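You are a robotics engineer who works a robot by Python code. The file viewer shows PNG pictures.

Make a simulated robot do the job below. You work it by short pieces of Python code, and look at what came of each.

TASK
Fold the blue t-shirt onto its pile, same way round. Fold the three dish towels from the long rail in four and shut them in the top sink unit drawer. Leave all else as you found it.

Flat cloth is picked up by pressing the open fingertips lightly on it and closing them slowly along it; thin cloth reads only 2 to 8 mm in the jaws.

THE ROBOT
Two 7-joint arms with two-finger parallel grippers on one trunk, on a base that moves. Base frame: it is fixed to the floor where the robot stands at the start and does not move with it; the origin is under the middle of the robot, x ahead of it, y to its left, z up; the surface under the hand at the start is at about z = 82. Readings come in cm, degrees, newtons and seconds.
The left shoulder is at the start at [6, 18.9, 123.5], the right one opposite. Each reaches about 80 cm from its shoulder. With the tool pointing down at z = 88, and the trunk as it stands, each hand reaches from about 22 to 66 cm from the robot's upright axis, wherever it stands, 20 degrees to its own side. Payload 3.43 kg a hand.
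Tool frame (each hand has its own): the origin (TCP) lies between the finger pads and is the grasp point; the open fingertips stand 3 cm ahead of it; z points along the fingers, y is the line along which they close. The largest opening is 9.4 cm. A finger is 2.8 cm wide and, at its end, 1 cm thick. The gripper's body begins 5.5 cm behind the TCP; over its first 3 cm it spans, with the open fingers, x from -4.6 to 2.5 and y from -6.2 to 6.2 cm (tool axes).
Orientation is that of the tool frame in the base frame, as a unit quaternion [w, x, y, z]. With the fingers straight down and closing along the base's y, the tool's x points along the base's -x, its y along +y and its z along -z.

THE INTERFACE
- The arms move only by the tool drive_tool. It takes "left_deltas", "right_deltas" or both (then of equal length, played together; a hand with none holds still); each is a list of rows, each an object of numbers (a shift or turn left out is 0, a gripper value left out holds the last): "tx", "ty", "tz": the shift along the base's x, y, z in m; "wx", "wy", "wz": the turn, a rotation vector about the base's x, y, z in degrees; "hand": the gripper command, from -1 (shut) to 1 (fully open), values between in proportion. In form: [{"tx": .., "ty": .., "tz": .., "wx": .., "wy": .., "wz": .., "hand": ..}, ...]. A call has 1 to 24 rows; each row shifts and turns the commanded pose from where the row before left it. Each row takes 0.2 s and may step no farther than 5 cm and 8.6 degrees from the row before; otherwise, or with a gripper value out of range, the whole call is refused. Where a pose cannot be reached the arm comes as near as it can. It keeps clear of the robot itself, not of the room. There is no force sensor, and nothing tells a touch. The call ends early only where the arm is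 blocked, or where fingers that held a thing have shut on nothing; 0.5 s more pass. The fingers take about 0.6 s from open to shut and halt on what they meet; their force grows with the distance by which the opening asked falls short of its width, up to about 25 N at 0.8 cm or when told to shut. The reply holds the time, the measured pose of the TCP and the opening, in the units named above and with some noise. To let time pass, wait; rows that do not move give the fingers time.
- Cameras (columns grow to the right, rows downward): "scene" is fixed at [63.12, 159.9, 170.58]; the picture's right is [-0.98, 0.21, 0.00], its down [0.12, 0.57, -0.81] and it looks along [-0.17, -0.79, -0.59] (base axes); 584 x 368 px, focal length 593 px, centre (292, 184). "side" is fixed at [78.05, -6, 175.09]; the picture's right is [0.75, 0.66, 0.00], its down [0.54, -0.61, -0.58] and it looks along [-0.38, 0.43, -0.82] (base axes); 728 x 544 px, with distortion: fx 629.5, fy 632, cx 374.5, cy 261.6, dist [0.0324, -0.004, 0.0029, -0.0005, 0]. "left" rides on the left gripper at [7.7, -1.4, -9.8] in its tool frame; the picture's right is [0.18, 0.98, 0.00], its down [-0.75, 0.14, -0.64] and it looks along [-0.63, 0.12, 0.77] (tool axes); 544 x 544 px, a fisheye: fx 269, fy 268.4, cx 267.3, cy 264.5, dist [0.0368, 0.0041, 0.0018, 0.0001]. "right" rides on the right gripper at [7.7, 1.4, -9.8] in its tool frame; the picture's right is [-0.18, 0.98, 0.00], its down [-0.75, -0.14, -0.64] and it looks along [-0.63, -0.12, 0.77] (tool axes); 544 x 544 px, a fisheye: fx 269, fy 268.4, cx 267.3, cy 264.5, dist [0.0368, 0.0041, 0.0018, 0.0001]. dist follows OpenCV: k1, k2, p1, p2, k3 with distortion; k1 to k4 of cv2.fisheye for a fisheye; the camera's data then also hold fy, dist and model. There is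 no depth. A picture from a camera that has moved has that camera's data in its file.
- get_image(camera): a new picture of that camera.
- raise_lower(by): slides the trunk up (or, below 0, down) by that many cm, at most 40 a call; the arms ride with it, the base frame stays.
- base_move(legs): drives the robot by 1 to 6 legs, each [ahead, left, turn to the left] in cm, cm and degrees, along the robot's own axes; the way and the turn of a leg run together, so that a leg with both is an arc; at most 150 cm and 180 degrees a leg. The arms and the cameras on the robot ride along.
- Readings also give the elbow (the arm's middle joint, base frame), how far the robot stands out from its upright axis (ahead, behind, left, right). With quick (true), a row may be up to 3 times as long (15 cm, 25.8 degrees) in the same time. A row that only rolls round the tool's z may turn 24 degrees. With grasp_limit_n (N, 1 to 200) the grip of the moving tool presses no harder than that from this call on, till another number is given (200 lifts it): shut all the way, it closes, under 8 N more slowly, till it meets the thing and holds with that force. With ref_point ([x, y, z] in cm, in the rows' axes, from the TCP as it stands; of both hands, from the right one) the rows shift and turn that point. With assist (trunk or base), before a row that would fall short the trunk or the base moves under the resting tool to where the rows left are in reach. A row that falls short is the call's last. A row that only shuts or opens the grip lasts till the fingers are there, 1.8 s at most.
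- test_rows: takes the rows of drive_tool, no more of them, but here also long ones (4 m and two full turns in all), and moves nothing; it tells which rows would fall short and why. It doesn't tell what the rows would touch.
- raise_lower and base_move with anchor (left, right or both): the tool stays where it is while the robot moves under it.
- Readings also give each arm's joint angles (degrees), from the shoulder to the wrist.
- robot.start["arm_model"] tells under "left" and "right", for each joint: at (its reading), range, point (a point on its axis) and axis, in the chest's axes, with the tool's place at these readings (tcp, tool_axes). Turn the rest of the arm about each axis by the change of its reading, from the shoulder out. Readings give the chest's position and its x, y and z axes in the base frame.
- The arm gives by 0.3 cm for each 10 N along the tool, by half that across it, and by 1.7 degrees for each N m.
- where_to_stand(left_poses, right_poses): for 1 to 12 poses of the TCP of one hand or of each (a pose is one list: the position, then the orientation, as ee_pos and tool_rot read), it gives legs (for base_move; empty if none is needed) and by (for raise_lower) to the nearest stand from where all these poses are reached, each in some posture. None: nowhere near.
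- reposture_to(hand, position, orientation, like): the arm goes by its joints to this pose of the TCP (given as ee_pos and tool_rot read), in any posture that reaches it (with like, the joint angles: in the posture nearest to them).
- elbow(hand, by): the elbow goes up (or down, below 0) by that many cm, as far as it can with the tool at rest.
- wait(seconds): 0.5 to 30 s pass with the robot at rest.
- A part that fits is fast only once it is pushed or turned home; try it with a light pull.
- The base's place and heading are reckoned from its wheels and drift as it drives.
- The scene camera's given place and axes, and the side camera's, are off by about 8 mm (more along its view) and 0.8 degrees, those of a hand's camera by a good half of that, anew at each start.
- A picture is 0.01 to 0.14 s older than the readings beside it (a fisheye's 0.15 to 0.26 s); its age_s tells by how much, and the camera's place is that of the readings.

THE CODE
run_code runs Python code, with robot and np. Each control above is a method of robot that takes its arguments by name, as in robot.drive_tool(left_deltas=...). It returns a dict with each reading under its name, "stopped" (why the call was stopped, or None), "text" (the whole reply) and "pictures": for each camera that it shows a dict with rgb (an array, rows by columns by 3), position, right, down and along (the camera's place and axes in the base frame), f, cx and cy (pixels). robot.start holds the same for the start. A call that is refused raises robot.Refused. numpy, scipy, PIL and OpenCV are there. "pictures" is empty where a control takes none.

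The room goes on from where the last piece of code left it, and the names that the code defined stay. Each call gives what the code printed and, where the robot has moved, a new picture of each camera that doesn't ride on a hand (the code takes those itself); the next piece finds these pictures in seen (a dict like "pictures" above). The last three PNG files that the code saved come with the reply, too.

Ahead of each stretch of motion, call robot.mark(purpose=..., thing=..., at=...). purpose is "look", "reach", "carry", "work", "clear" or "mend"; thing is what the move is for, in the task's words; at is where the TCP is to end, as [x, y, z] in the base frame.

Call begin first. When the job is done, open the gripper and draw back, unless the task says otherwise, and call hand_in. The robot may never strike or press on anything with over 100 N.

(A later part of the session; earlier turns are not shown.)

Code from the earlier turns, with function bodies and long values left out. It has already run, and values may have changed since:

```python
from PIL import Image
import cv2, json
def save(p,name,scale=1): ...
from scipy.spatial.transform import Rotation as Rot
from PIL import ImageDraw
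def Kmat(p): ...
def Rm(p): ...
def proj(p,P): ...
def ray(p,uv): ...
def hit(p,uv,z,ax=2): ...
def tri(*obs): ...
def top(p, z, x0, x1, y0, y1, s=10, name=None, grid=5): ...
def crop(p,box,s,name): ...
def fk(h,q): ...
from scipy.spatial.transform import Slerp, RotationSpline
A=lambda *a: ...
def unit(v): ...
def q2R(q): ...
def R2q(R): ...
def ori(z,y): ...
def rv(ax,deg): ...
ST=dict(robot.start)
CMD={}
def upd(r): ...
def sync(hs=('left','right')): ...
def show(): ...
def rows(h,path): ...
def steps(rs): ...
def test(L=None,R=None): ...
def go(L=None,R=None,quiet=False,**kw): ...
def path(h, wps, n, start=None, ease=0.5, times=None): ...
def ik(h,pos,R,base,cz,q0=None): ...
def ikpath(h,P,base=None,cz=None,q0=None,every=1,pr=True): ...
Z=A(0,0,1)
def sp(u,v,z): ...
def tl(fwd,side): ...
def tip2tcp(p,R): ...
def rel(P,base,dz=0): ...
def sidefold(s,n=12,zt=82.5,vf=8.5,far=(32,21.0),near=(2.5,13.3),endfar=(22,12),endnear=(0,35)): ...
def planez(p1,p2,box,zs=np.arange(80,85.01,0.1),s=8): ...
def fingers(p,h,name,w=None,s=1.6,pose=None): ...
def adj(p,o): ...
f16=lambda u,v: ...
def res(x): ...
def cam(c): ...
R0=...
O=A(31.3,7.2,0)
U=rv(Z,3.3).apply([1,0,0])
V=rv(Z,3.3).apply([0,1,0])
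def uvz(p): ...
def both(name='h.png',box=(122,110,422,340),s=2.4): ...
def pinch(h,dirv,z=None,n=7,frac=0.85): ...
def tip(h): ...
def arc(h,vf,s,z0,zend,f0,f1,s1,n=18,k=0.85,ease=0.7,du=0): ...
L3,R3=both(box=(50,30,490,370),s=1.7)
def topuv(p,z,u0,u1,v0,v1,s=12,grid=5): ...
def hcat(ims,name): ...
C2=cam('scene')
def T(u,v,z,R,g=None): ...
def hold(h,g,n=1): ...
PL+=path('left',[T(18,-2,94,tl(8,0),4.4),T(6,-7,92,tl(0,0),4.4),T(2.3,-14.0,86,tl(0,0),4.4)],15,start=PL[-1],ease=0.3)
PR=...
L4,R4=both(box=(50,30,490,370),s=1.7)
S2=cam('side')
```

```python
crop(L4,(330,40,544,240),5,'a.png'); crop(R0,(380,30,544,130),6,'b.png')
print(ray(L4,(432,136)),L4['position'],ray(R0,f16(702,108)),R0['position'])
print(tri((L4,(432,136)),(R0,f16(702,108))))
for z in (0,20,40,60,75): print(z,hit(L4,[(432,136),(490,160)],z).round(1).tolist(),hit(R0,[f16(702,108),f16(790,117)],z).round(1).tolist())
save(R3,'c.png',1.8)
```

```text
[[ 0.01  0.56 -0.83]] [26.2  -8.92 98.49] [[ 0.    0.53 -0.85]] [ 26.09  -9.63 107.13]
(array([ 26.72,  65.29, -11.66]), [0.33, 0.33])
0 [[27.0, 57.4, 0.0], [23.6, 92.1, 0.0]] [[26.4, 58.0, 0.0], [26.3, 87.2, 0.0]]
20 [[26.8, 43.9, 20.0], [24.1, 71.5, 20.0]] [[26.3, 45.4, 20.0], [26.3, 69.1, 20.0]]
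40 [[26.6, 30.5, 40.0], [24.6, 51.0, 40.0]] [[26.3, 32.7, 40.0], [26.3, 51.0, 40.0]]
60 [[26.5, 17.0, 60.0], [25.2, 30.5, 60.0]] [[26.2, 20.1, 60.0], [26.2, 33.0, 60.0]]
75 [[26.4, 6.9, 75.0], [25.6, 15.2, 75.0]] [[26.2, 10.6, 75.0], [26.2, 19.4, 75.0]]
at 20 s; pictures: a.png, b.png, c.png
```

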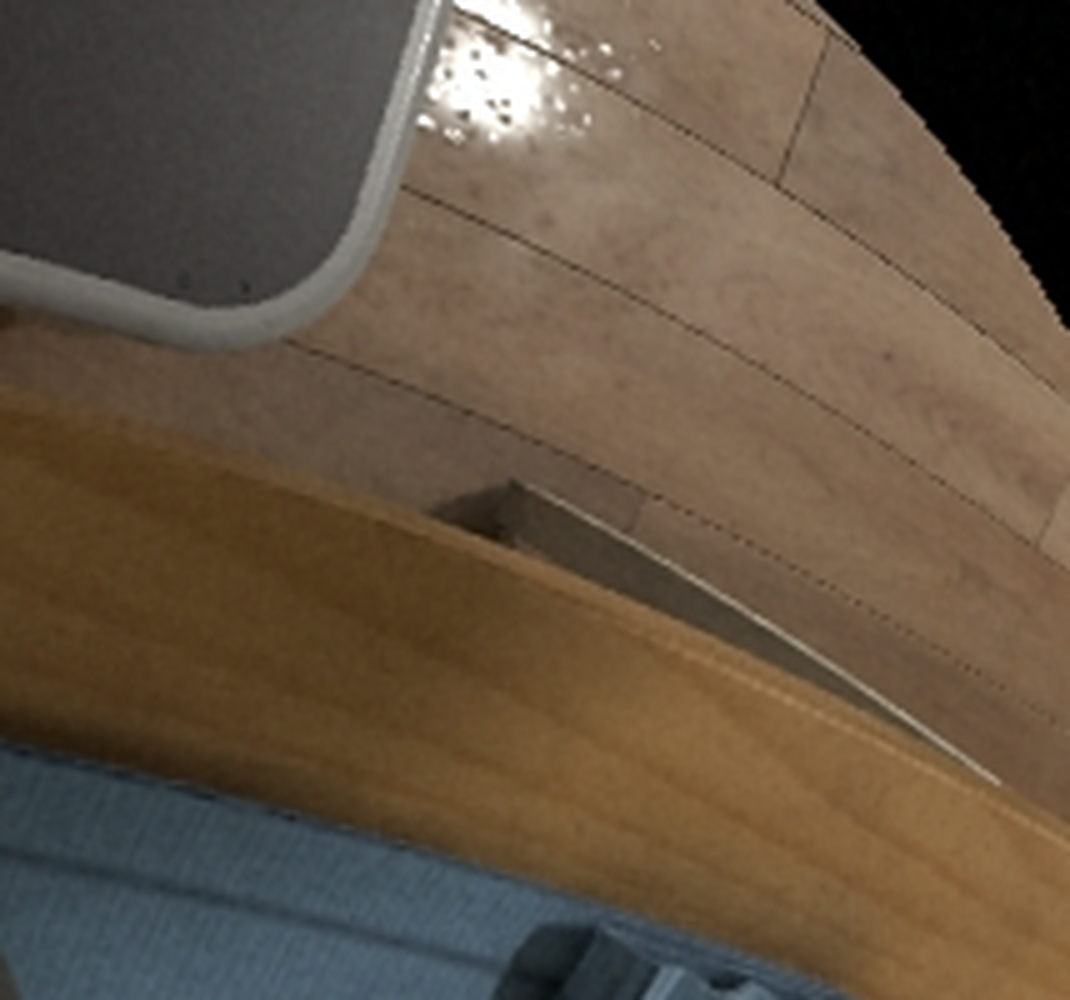

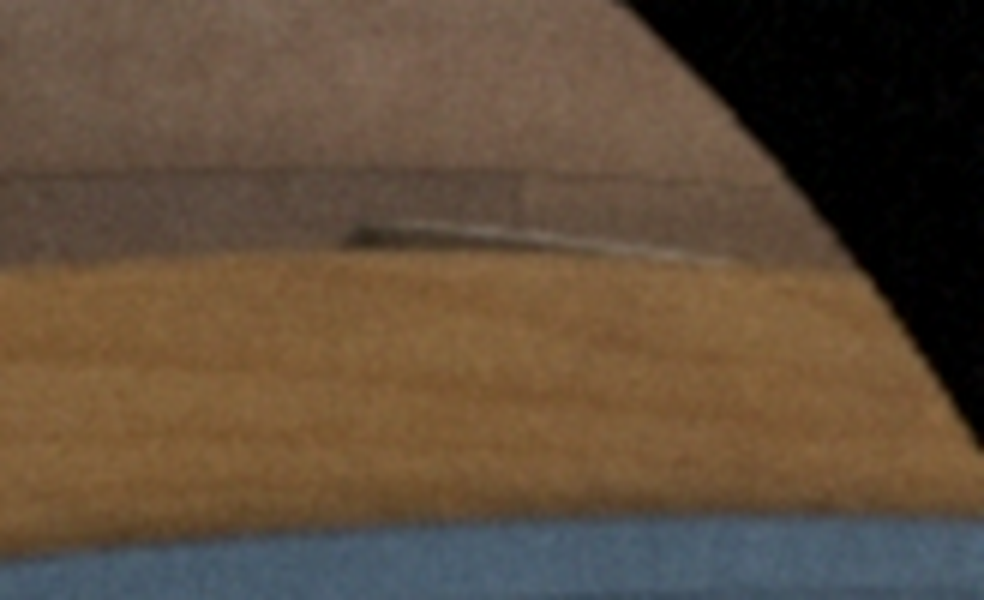

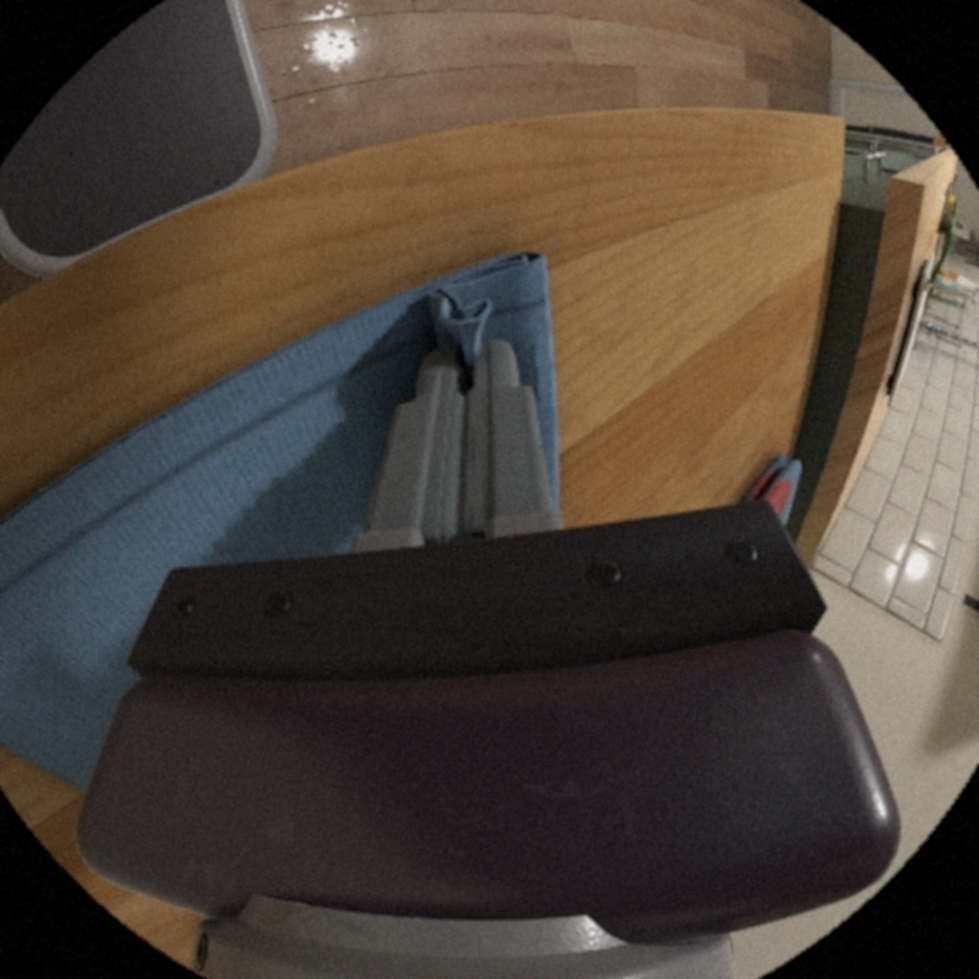

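```python
PR=path('right',[T(31.0,-21.3,82.25,tl(4,0))],6,ease=0.9); PL=path('left',[T(2.5,-14.6,81.75,tl(0,0))],6,ease=0.9)
robot.mark(purpose='reach',thing='blue t-shirt',at=PR[-1][0].tolist())
go(PL,PR); L5,R5=both()
```

```text
left [34.63 -7.31 85.4 ] err [-0.01 -0.08  0.65] 0.7° z [ 0.    0.01 -1.  ] y [-0.06  1.    0.01] w 4.39 q [-58.9, 57.2, 25.9, 77.1, -1.6, 20.3, 60.0]
right [ 63.19 -12.29  85.26] err [-0.08  0.    0.02] 0.4° z [ 0.06  0.01 -1.  ] y [-0.06  1.    0.  ] w 4.9 q [5.7, 80.5, -7.8, 76.1, 0.9, 27.4, -5.9]
base [5.74, 7.58, 3.8] chest z 123.13 t 21.4 stopped None
at 21 s; pictures: scene, side, h.png
```

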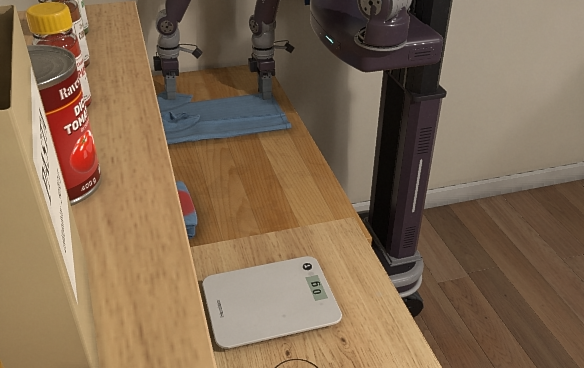

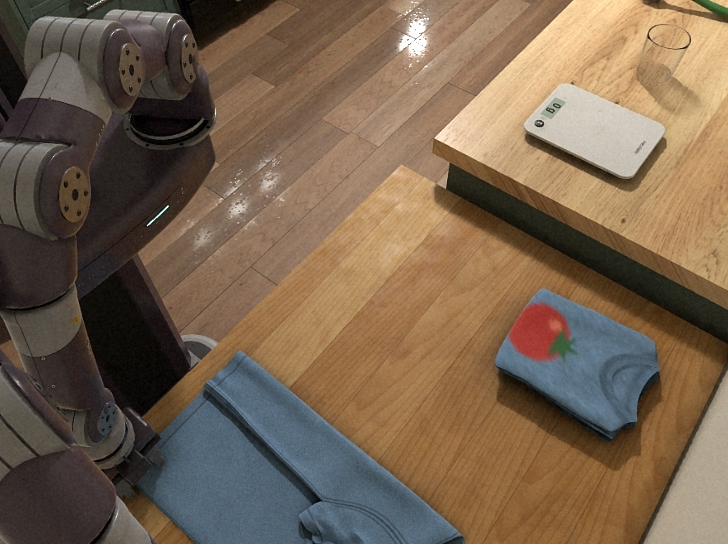

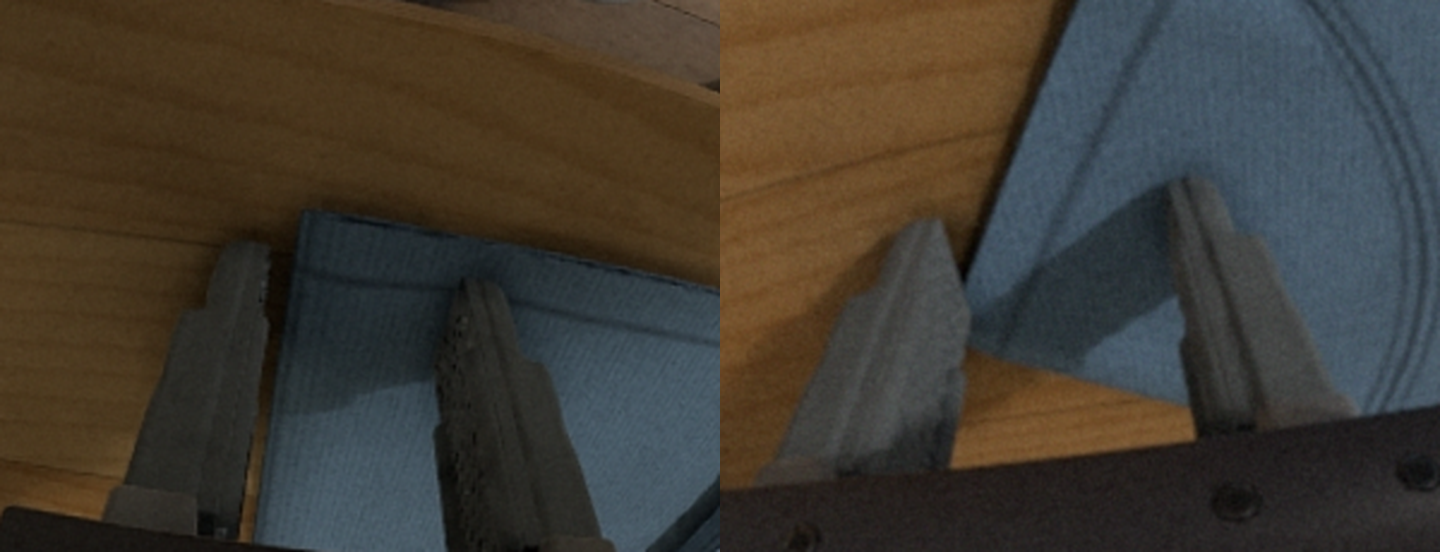

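```python
robot.mark(purpose='work',thing='blue t-shirt',at=(CMD['right'][0]+2*V).tolist())
go(pinch('left',V,85.15,frac=1.0),pinch('right',V,84.85,frac=1.0))
L5,R5=both(); S2=cam('side')
print(uvz(tip('left')),uvz(tip('right')))
hcat([topuv(p,82.2,-6,50,-28,16,12) for p in (S2,L5,R5)],'a.png')
```

```text
left [34.56 -5.58 85.46] err [ 0.03 -0.24  0.31] 0.3° z [ 0.  0. -1.] y [-0.06  1.    0.  ] w 0.48 q [-57.4, 54.6, 28.0, 80.6, -0.8, 16.7, 57.8]
right [ 63.16 -10.12  84.98] err [0.02 0.03 0.13] 0.1° z [ 0.07  0.01 -1.  ] y [-0.06  1.    0.  ] w 0.44 q [3.1, 80.5, -7.3, 76.1, 0.4, 26.7, -2.7]
base [5.74, 7.57, 3.8] chest z 123.11 t 23.4 stopped None
[  2.5  -12.7   82.15] [ 31.   -19.15  81.86]
at 23 s; pictures: scene, side, h.png, a.png
```

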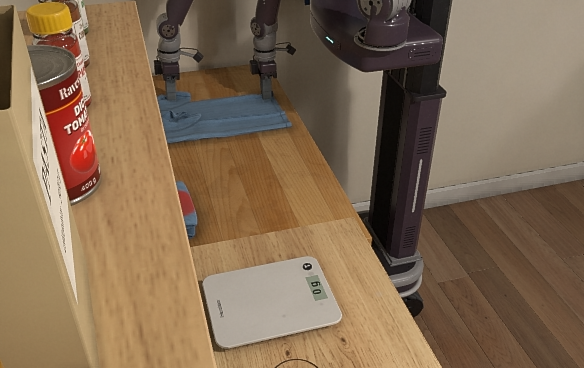

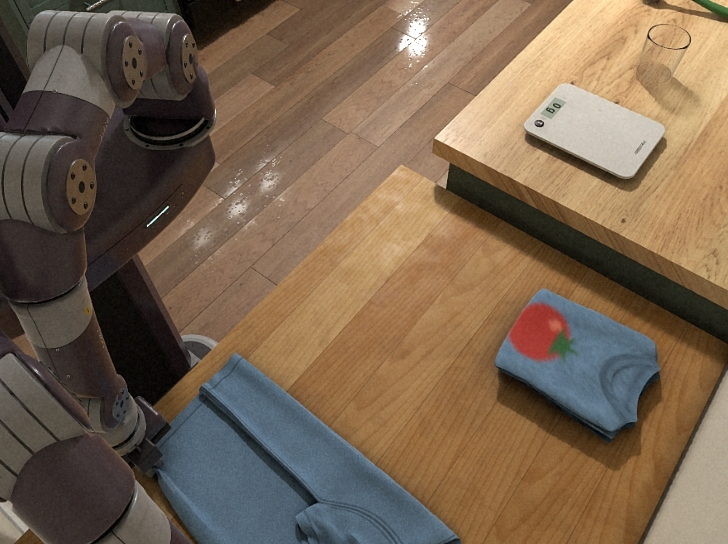

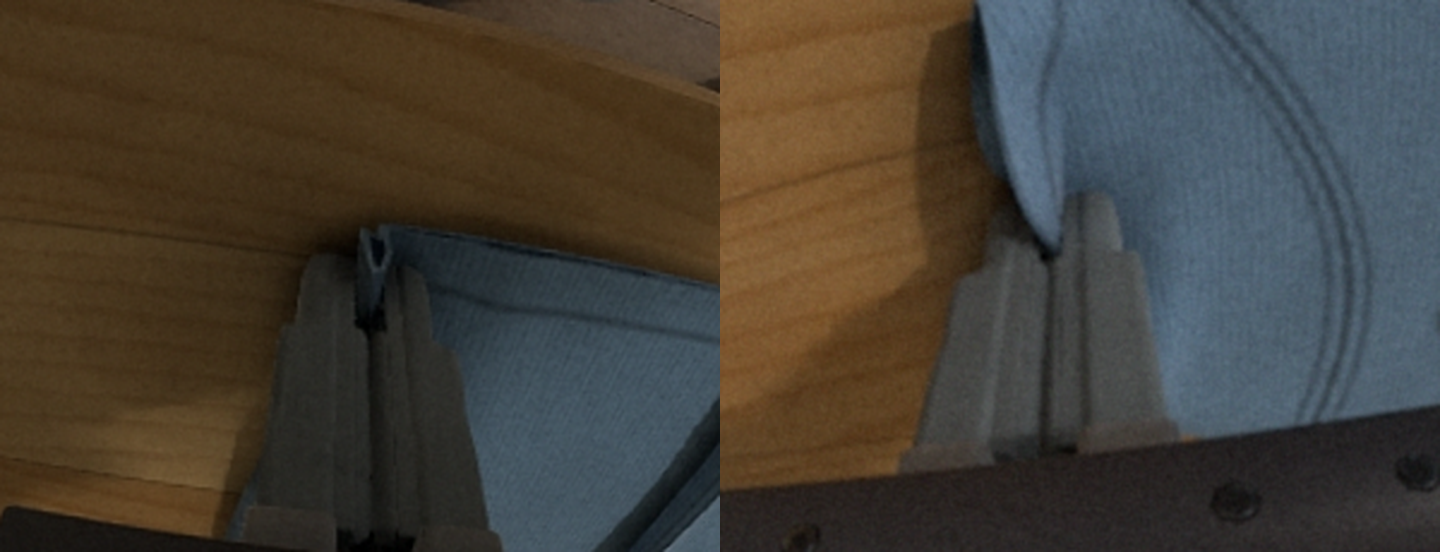

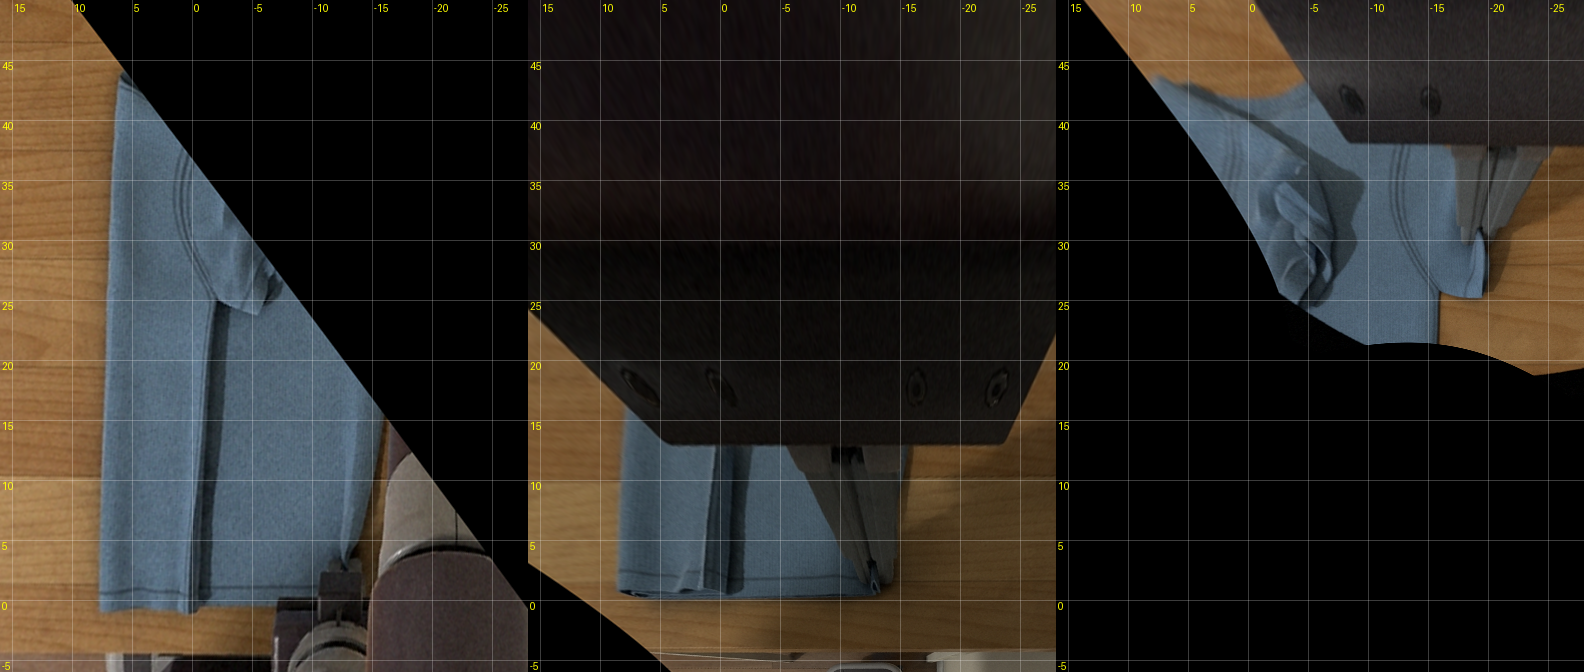

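```python
PR=arc('right',-9.7,-1,82.1,84.8,4,22,22,k=0.8,n=16); PL=arc('left',-9.0,-1,82.5,84.0,0,0,42,k=0.8,n=16)
test(PL,PR)
robot.mark(purpose='work',thing='blue t-shirt',at=PR[-1][0].tolist())
go(PL,PR)
L6,R6=both(box=(50,30,490,370),s=1.7); S2=cam('side'); C2=cam('scene')
hcat([topuv(p,82.8,-6,50,-18,16,12) for p in (S2,L6,R6,C2)],'a.png')
```

```text
[array([1.4, 4.4]), array([3.2, 3. ])] [16, 16]
every row is in reach
left [34.    4.03 86.26] err [ 0.01 -0.03  0.03] 0.0° z [ 0.04 -0.67 -0.74] y [-0.04  0.74 -0.67] w 0.44 q [-26.0, 22.1, 90.8, 63.2, 111.3, 40.4, -84.6]
right [61.04  9.89 87.41] err [-0.04  0.18  0.03] 0.2° z [ 0.39 -0.33 -0.86] y [-0.05  0.93 -0.37] w 0.41 q [-30.5, 79.4, -5.0, 75.6, -57.8, 35.5, 76.8]
base [5.74, 7.57, 3.8] chest z 122.98 t 27.6 stopped None
at 28 s; pictures: scene, side, h.png, a.png
```

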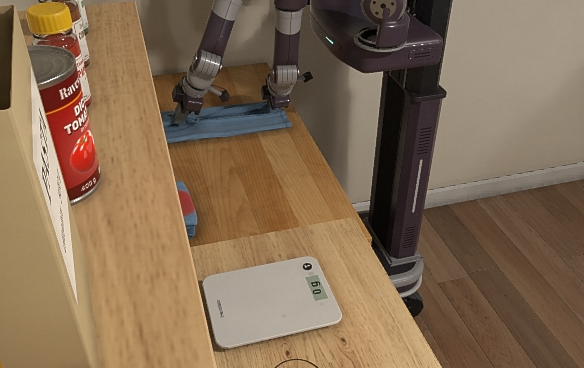

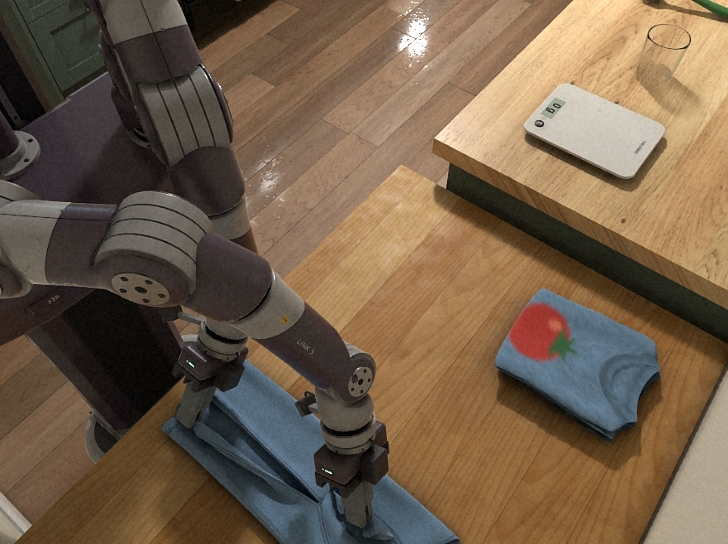

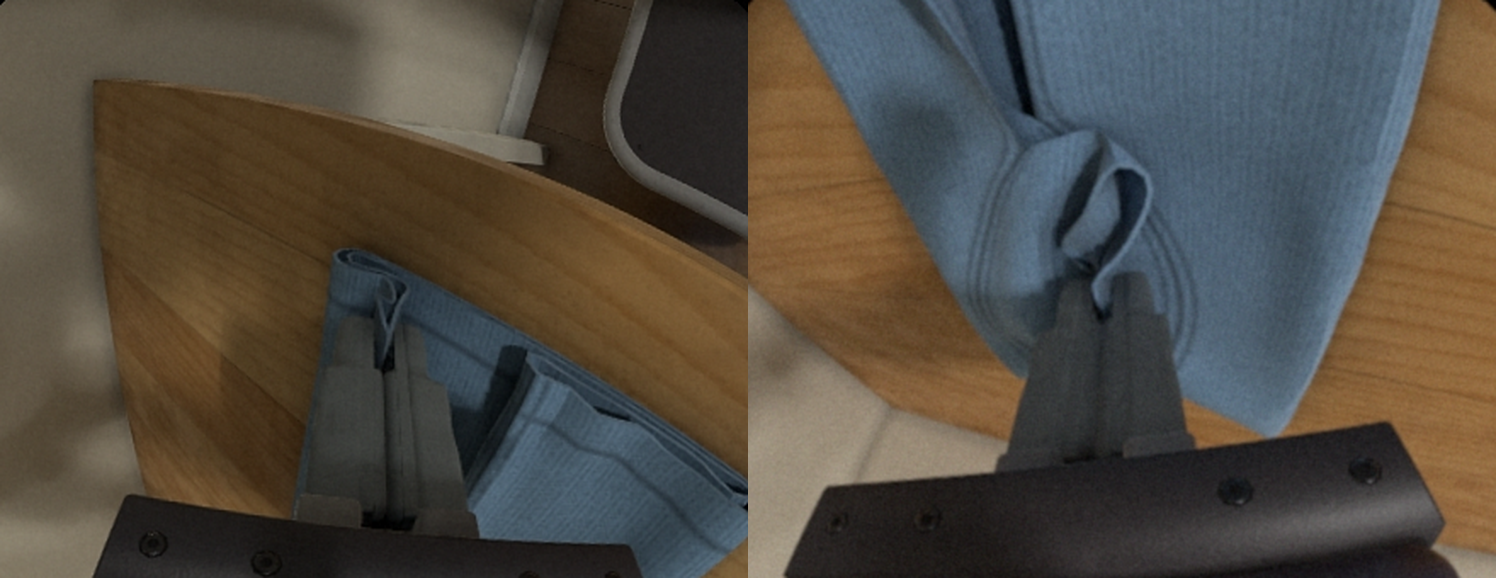

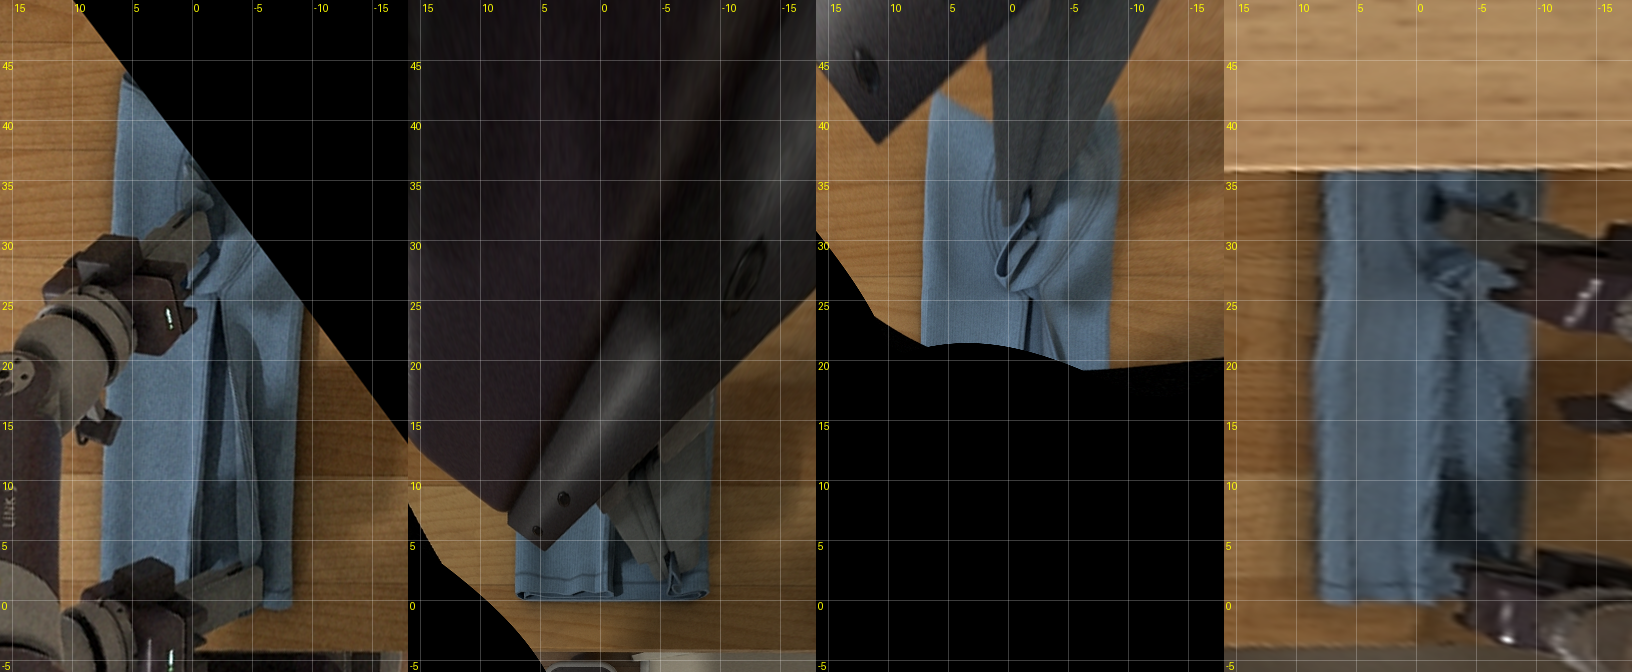

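```python
def hl(fwd,side=5): return rv(V,-fwd)*rv(U,-side)*ori(-Z,U)     # left, closing along u, camera outward
def hr(fwd,side=5): return rv(V,-fwd)*rv(U,side)*ori(-Z,-U)
PL=hold('left',2.4,2)+path('left',[T(2.5,-2.3,84.6,tl(0,-42),2.8),T(2.5,2,89,tl(0,-32),3.6)],7,start=(*CMD['left'],2.4),ease=0.3)
PR=hold('right',2.2,2)+path('right',[T(31,3.2,85.0,tl(22,-22),2.4),T(29,4,90.5,tl(19,-15),3.6)],7,start=(*CMD['right'],2.2),ease=0.3)
PL+=path('left',[T(2,8,90,Slerp([0,1],Rot.concatenate([tl(0,-32),hl(7)]))(0.5),4.4),T(1.4,5.2,86,hl(7),4.6)],15,start=PL[-1],ease=0.2)
PR+=path('right',[T(17,-6,93,Slerp([0,1],Rot.concatenate([tl(19,-15),hr(7)]))(0.5),4.4),T(1.4,-6.4,86,hr(7),4.6)],15,start=PR[-1],ease=0.2)
test(PL,PR)
XL=[T(1.4,5.2,86,hl(7)),T(1.4,5.2,82.5,hl(7)),T(3.3,5.2,82.5,hl(15)),T(4,5.2,95,hl(10)),T(8,5.2,103,hl(5)),T(20,5,98,hl(-5)),T(30,4.6,85,hl(-12)),T(34,4.6,86,hl(-8))]
XR=[T(1.4,-6.4,86,hr(7)),T(1.4,-6.4,82.5,hr(7)),T(3.3,-6.4,82.5,hr(15)),T(4,-6.4,95,hr(10)),T(8,-6.4,103,hr(5)),T(20,-6.6,98,hr(-5)),T(30,-7,85,hr(-12)),T(34,-7,86,hr(-8))]
test(PL[1::3]+XL,PR[1::3]+XR)
```

```text
[array([1.6, 7.6]), array([2.3, 7.1])] [24, 24]
every row is in reach
[array([16.7, 22.4]), array([16.7, 20.7])] [16, 16]
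left hand would fall short: row 10, 15, 16 (row 10: joint 3 at its end (1 is at the shoulder); short by 2.4 cm and 0.0 degrees; no clear posture reaches the last pose from here; it does with the base 7.1 cm ahead and -7.1 to the left; it does with the tool turned by [1.0, -15.0, 1.0] degrees about the base axes; with assist the robot looks for a place from which the rows are in reach)
right hand would fall short: row 15, 16 (row 15: joint 6 at its end (1 is at the shoulder); short by 1.7 cm and 1.0 degrees; no clear posture reaches the last pose from here; it does with the base 10.0 cm ahead and 0.0 to the left; it does with the tool turned by [1.0, -15.0, -1.0] degrees about the base axes; with assist the robot looks for a place from which the rows are in reach)
at 28 s; pictures: scene, side
```

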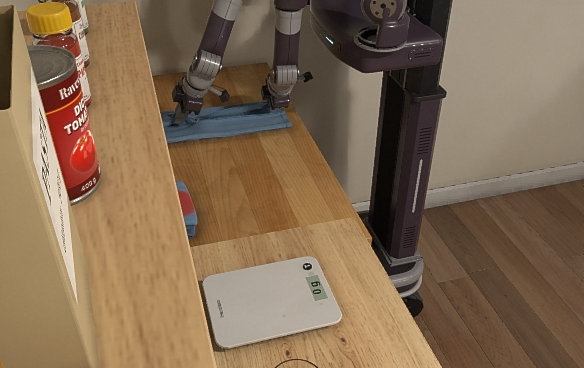

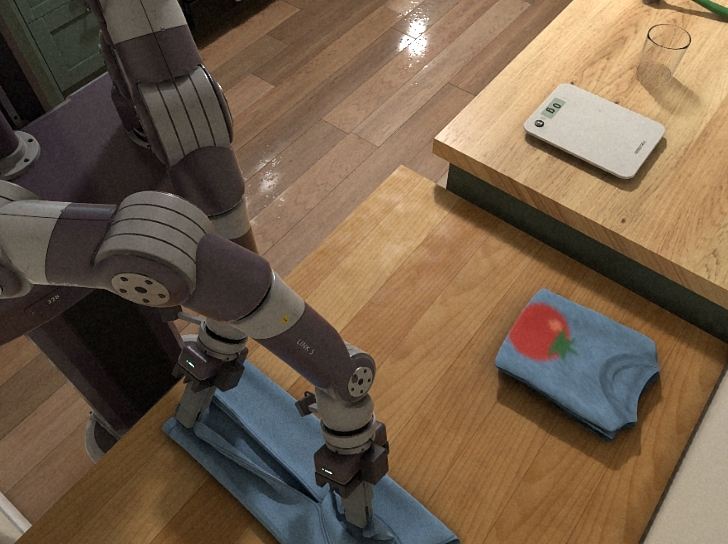

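```python
ikpath('left',PL+XL,every=3); print(); ikpath('right',PR+XR,every=3)
test(PL[1:]+XL[1:2],PR[1:]+XR[1:2])
test(PL[1::2]+XL[1:4],PR[1::2]+XR[1:4])
```

```text
l 0 [34.   4.1 86.2] q [-25.  23.  91.  63. 111.  41. -85.] e 0.00 elb [ 28.  20. 128.] wr [ 33.  18. 101.]
l 3 [33.9  6.3 86.6] q [-20.  21.  91.  65. 107.  41. -86.] e 0.00 elb [ 29.  21. 129.] wr [ 33.  20. 102.]
l 6 [33.7  9.8 89.3] q [-16.  11.  88.  78. 101.  35. -84.] e 0.00 elb [ 28.  23. 133.] wr [ 33.  22. 106.]
l 9 [33.5 11.9 91.9] q [-15.   5.  83.  87.  93.  30. -83.] e 0.00 elb [ 27.  23. 136.] wr [ 33.  22. 110.]
l 12 [33.3 14.6 92.7] q [-12.   3.  80.  91.  81.  26. -90.] e 0.00 elb [ 27.  24. 138.] wr [ 34.  23. 111.]
l 15 [33.  16.1 92.9] q [-14.  -0.  79.  93.  71.  20. -99.] e 0.00 elb [ 26.  24. 139.] wr [ 33.  23. 112.]
l 18 [32.6 15.7 92.2] q [ -21.   -4.   83.   91.   65.   12. -107.] e 0.00 elb [ 25.  22. 138.] wr [ 32.  20. 112.]
l 21 [32.2 14.2 90.3] q [ -30.   -4.   90.   86.   62.    5. -113.] e 0.00 elb [ 24.  20. 137.] wr [ 31.  17. 111.]
l 24 [32.  12.7 89. ] q [ -37.   -2.   92.   81.   60.    0. -115.] e 0.00 elb [ 23.  18. 135.] wr [ 29.  14. 109.]
l 27 [34.5 12.9 97.9] q [-35.   5.  53. 114.  25.  -3. -81.] e 0.00 elb [ 25.  18. 144.] wr [ 31.  14. 118.]
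l 30 [61.6 13.8 87.9] q [-15.  88. -12.  58.  10.  54. -81.] e 2.10 elb [ 42.  20. 124.] wr [ 63.  16. 108.]
l 31 [65.4 14.  89. ] q [-14.  89. -12.  52.   8.  54. -80.] e 2.91 elb [ 42.  21. 123.] wr [ 65.  16. 109.]

r 0 [61.1  9.7 87.4] q [-30.  80.  -5.  74. -57.  36.  76.] e 0.00 elb [ 39.   7. 127.] wr [ 53.  16. 105.]
r 3 [61.  12.5 87.5] q [-33.  83.  -7.  70. -52.  39.  72.] e 0.00 elb [ 38.   8. 125.] wr [ 53.  19. 105.]
r 6 [60.  13.5 90.2] q [-33.  77.  -7.  76. -47.  36.  69.] e 0.00 elb [ 38.   8. 129.] wr [ 53.  19. 109.]
r 9 [58.  11.8 94. ] q [-31.  66.  -5.  89. -48.  29.  67.] e 0.00 elb [ 37.   6. 134.] wr [ 51.  16. 113.]
r 12 [54.1  6.6 95.4] q [-27.  53.   3. 105. -71.  17.  72.] e 0.00 elb [ 37.   3. 139.] wr [ 47.   9. 115.]
r 15 [48.8  2.6 95.9] q [ -22.   31.   30.  106. -107.   10.   85.] e 0.00 elb [ 34.  -1. 141.] wr [ 43.   3. 115.]
r 18 [42.4  1.3 94.6] q [ -21.   10.   61.   98. -128.    5.   85.] e 0.00 elb [ 30.  -3. 140.] wr [ 38.   0. 115.]
r 21 [36.3  0.7 91.4] q [ -23.   -7.   89.   87. -137.   -0.   80.] e 0.00 elb [ 26.  -5. 137.] wr [ 33.  -1. 112.]
r 24 [32.7  0.6 89. ] q [-25.  -6.  94.  87. -23.  -4. -42.] e 0.00 elb [ 25.  -4. 136.] wr [ 30.  -1. 109.]
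r 27 [35.2  0.7 97.9] q [-23.  -4.  62. 115.  -9.  -3. -57.] e 0.00 elb [ 25.  -4. 144.] wr [ 32.  -1. 118.]
r 30 [62.3  1.7 87.9] q [ -8.  87. -12.  61.   8.  54. -86.] e 1.29 elb [ 44.  -4. 125.] wr [ 65.  -0. 108.]
r 31 [66.1  1.9 89. ] q [ -8.  88. -12.  55.   7.  54. -86.] e 2.07 elb [ 44.  -5. 124.] wr [ 67.  -0. 109.]
[array([3.5, 7.6]), array([3.5, 7.1])] [24, 24]
left hand would fall short: row 24 (row 24: joint 3 at its end (1 is at the shoulder); short by 2.4 cm and 0.0 degrees; another posture of the arm reaches the last pose; with assist the robot looks for a place from which the rows are in reach)
[array([12.6, 15.1]), array([12.6, 14. ])] [15, 15]
left hand would fall short: row 13 (row 13: joint 3 at its end (1 is at the shoulder); short by 2.4 cm and 0.0 degrees; another posture of the arm reaches the last pose; with assist the robot looks for a place from which the rows are in reach)
at 28 s; pictures: scene, side
```

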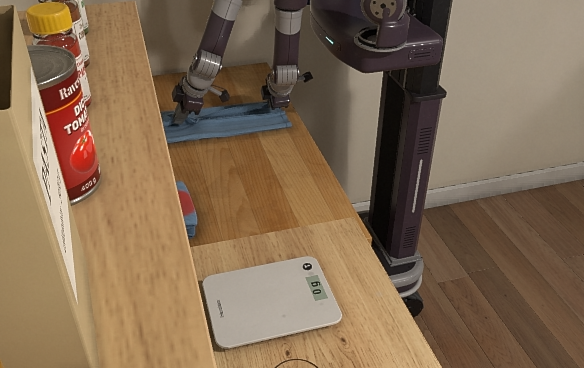

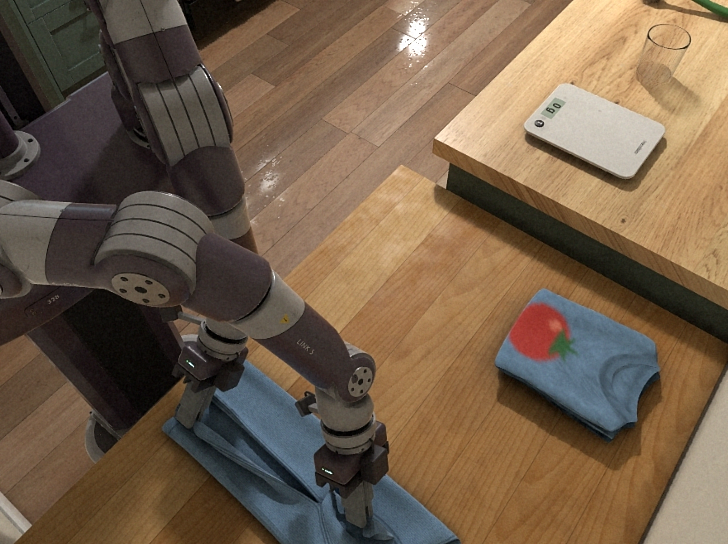

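```python
def mk(f0,sd,f1=15):
    PL=hold('left',2.4,2)+path('left',[T(2.5,-2.3,84.6,tl(0,-42),2.8),T(2.5,2,89,tl(0,-32),3.6)],7,start=(*CMD['left'],2.4),ease=0.3)
    PR=hold('right',2.2,2)+path('right',[T(31,3.2,85.0,tl(22,-22),2.4),T(29,4,90.5,tl(19,-15),3.6)],7,start=(*CMD['right'],2.2),ease=0.3)
    PL+=path('left',[T(2,7,90,Slerp([0,1],Rot.concatenate([tl(0,-32),hl(f0,sd)]))(0.5),4.4),T(1.4,5.2,86,hl(f0,sd),4.6)],15,start=PL[-1],ease=0.2)
    PR+=path('right',[T(17,-6,93,Slerp([0,1],Rot.concatenate([tl(19,-15),hr(f0,sd)]))(0.5),4.4),T(1.4,-6.4,86,hr(f0,sd),4.6)],15,start=PR[-1],ease=0.2)
    X=lambda f,v:[T(1.4,v,82.3,f(f0,sd)),T(3.3,v,82.3,f(f1,sd)),T(4,v,95,f(8,sd)),T(8,v,103,f(5,sd)),T(20,v,98,f(0,sd)),T(30,v,85,f(-3,sd)),T(34,v,86,f(3,sd))]
    return PL,PR,X(hl,5.2),X(hr,-6.4)
for f0,sd,f1 in((7,3,15),(3,5,8),(0,5,5),(3,2,8),(12,5,18),(7,9,15)):
    PL,PR,XL,XR=mk(f0,sd,f1); print(f0,sd); test(PL[1::2]+XL,PR[1::2]+XR)
PL,PR,XL,XR=mk(7,5,15); b=ST['robot x, y, heading']
for dz in(-4,-7): print('dz',dz); test(PL[1::2]+rel(XL,b,dz),PR[1::2]+rel(XR,b,dz))
```

```text
7 3
[array([16.5, 15.2]), array([16.5, 14. ])] [19, 19]
left hand would fall short: row 16, 17, 18, 19 (row 16: joint 4 at its end (1 is at the shoulder); short by 5.3 cm and 2.0 degrees; another posture of the arm reaches the last pose; with assist the robot looks for a place from which the rows are in reach)
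right hand would fall short: row 16, 17, 18, 19 (row 16: joint 4, 5 at its end (1 is at the shoulder); short by 2.4 cm and 1.0 degrees; another posture of the arm reaches the last pose; with assist the robot looks for a place from which the rows are in reach)
3 5
[array([16.5, 14.9]), array([16.5, 14.2])] [19, 19]
left hand would fall short: row 14 (row 14: joint 3 at its end (1 is at the shoulder); short by 0.6 cm and 2.0 degrees; another posture of the arm reaches the last pose; with assist the robot looks for a place from which the rows are in reach)
right hand would fall short: row 16, 17, 18, 19 (row 16: joint 4 at its end (1 is at the shoulder); short by 3.8 cm and 1.0 degrees; another posture of the arm reaches the last pose; with assist the robot looks for a place from which the rows are in reach)
0 5
[array([16.5, 14.8]), array([16.5, 14.3])] [19, 19]
right hand would fall short: row 16, 17, 18, 19 (row 16: joint 4 at its end (1 is at the shoulder); short by 3.3 cm and 1.0 degrees; another posture of the arm reaches the last pose; with assist the robot looks for a place from which the rows are in reach)
3 2
[array([16.5, 15. ]), array([16.5, 14.2])] [19, 19]
left hand would fall short: row 16, 17, 18, 19 (row 16: joint 4 at its end (1 is at the shoulder); short by 5.4 cm and 2.0 degrees; the last pose is in reach with the trunk moved by -5.0 cm; with assist the robot looks for a place from which the rows are in reach)
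right hand would fall short: row 16 (row 16: joint 4 at its end (1 is at the shoulder); short by 4.1 cm and 1.0 degrees; another posture of the arm reaches the last pose; with assist the robot looks for a place from which the rows are in reach)
12 5
[array([16.5, 15.4]), array([16.5, 13.9])] [19, 19]
left hand would fall short: row 12, 13, 14, 15, 16 (row 12: joint 3, 7 at its end (1 is at the shoulder); short by 1.8 cm and 10.0 degrees; another posture of the arm reaches the last pose; with assist the robot looks for a place from which the rows are in reach)
right hand would fall short: row 12, 13, 14, 17, 18, 19 (row 12: joint 3, 5 at its end (1 is at the shoulder); short by 1.2 cm and 3.0 degrees; another posture of the arm reaches the last pose; with assist the robot looks for a place from which the rows are in reach)
7 9
[array([16.5, 15.1]), array([16.5, 14.1])] [19, 19]
left hand would fall short: row 13, 14, 15 (row 13: joint 3, 7 at its end (1 is at the shoulder); short by 3.8 cm and 0.0 degrees; another posture of the arm reaches the last pose; with assist the robot looks for a place from which the rows are in reach)
right hand would fall short: row 18, 19 (row 18: joint 5 at its end (1 is at the shoulder); short by 2.5 cm and 1.0 degrees; another posture of the arm reaches the last pose; with assist the robot looks for a place from which the rows are in reach)
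dz -4
[array([16.5, 15.1]), array([16.5, 14. ])] [19, 19]
every row is in reach
dz -7
[array([16.5, 15.1]), array([16.5, 14. ])] [19, 19]
left hand would fall short: row 15, 16, 17, 18, 19 (row 15: joint 4 at its end (1 is at the shoulder); short by 0.7 cm and 0.0 degrees; another posture of the arm reaches the last pose; with assist the robot looks for a place from which the rows are in reach)
at 28 s; pictures: scene, side
```

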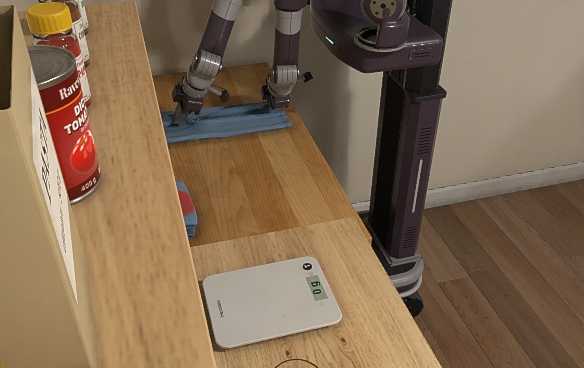

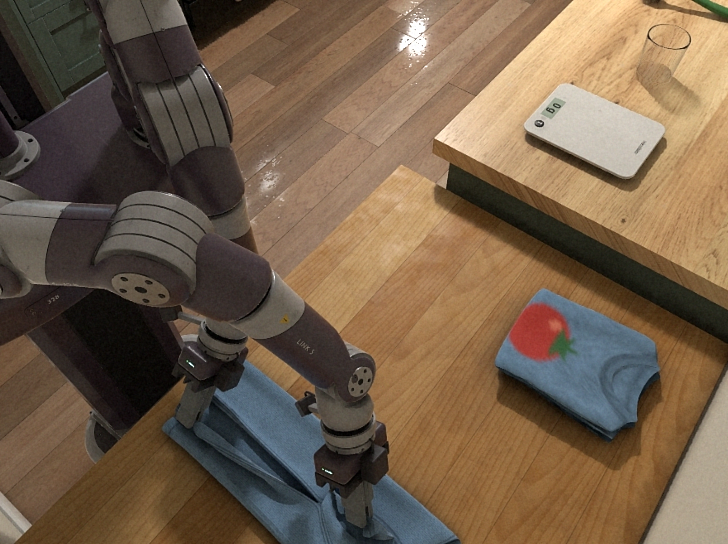

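```python
b=ST['robot x, y, heading']
def mk(back,f0,sd,f1,uend):
    PL=hold('left',2.4,2)+path('left',[T(2.5,-2.3,84.6,tl(0,-42),2.8),T(4,2,89,tl(0,-32),3.6)],7,start=(*CMD['left'],2.4),ease=0.3)
    PR=hold('right',2.2,2)+path('right',[T(31,3.2,85.0,tl(22,-22),2.4),T(29,4,90.5,tl(19,-15),3.6)],7,start=(*CMD['right'],2.2),ease=0.3)
    PL+=path('left',[T(back,7,90,Slerp([0,1],Rot.concatenate([tl(0,-32),hl(f0,sd)]))(0.5),4.4),T(1.4+back,5.2,87.5,hl(f0,sd),4.6)],15,start=PL[-1],ease=0.2)
    PR+=path('right',[T(19,-6,93,Slerp([0,1],Rot.concatenate([tl(19,-15),hr(f0,sd)]))(0.5),4.4),T(1.4+back,-6.4,87.5,hr(f0,sd),4.6)],15,start=PR[-1],ease=0.2)
    X=lambda f,v:[T(u+back,v,z,f(t,sd)) for u,z,t in((1.4,82.3,f0),(3.3,82.3,f1),(2,90,5),(0,98,0),(1,106,0),(8,102,0),(16,94,0),(uend,85,-3),(uend+4,86,3))]
    return PL,PR,X(hl,5.2),X(hr,-6.4)
for back in(6,8):
    PL,PR,XL,XR=mk(back,7,5,14,29-back); print(back); test(PL[1::2]+XL,PR[1::2]+XR)
ikpath('left',PL+XL,every=2);
```

```text
6
[array([11.5, 15.1]), array([11.5, 14. ])] [21, 21]
right hand would fall short: row 17, 18, 19, 20, 21 (row 17: joint 4, 5 at its end (1 is at the shoulder); short by 2.1 cm and 1.0 degrees; another posture of the arm reaches the last pose; with assist the robot looks for a place from which the rows are in reach)
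8
[array([11.3, 15.1]), array([11.3, 14. ])] [21, 21]
right hand would fall short: row 17, 18, 19, 20, 21 (row 17: joint 5 at its end (1 is at the shoulder); short by 3.7 cm and 0.0 degrees; another posture of the arm reaches the last pose; with assist the robot looks for a place from which the rows are in reach)
l 0 [34.   4.1 86.2] q [-25.  23.  91.  63. 111.  41. -85.] e 0.00 elb [ 28.  20. 128.] wr [ 33.  18. 101.]
l 2 [33.9  5.1 86.3] q [-23.  22.  91.  64. 109.  41. -86.] e 0.00 elb [ 28.  20. 128.] wr [ 33.  19. 102.]
l 4 [33.8  7.6 87.1] q [-18.  19.  91.  68. 105.  40. -86.] e 0.00 elb [ 29.  22. 130.] wr [ 33.  21. 103.]
l 6 [34.4  9.9 89.3] q [-16.  12.  87.  77.  99.  35. -83.] e 0.00 elb [ 28.  23. 133.] wr [ 34.  22. 106.]
l 8 [35.1 11.  91.5] q [-15.   8.  81.  84.  94.  31. -78.] e 0.00 elb [ 28.  23. 135.] wr [ 34.  22. 109.]
l 10 [36.2 12.6 92.1] q [-13.  10.  76.  85.  84.  29. -79.] e 0.00 elb [ 29.  24. 136.] wr [ 36.  23. 110.]
l 12 [37.3 14.1 92.6] q [-12.  11.  72.  86.  73.  26. -82.] e 0.00 elb [ 29.  24. 137.] wr [ 38.  23. 111.]
l 14 [38.4 15.2 92.8] q [-12.  13.  68.  87.  63.  24. -85.] e 0.00 elb [ 30.  24. 138.] wr [ 39.  23. 112.]
l 16 [39.1 15.5 92.8] q [-15.  13.  66.  87.  55.  20. -89.] e 0.00 elb [ 30.  23. 138.] wr [ 39.  21. 113.]
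l 18 [39.5 15.3 92.5] q [-18.  14.  65.  87.  48.  15. -93.] e 0.00 elb [ 30.  22. 138.] wr [ 39.  19. 113.]
l 20 [39.8 14.7 91.7] q [-22.  15.  65.  87.  43.  10. -96.] e 0.00 elb [ 30.  20. 138.] wr [ 39.  18. 112.]
l 22 [40.  13.7 90.9] q [-26.  17.  64.  87.  39.   5. -99.] e 0.00 elb [ 30.  19. 137.] wr [ 38.  16. 111.]
l 24 [40.  13.2 85.3] q [ -28.   24.   76.   70.   39.    2. -102.] e 0.00 elb [ 30.  18. 132.] wr [ 37.  15. 106.]
l 26 [40.7 13.2 93. ] q [-26.  11.  69.  82.  12.  12. -76.] e 0.00 elb [ 28.  19. 138.] wr [ 39.  15. 113.]
l 28 [ 40.   13.2 109. ] q [-25.  -9.  54.  93.   7.  40. -71.] e 0.00 elb [ 21.  22. 147.] wr [ 40.  15. 129.]
l 30 [54.9 14.  97. ] q [-18.  35.  44.  59.   8.  40. -79.] e 0.00 elb [ 35.  21. 135.] wr [ 55.  16. 117.]
l 32 [63.8 14.5 89. ] q [-15.  69.  26.  35.   6.  46. -79.] e 0.00 elb [ 40.  21. 124.] wr [ 63.  16. 109.]
at 28 s; pictures: scene, side
```

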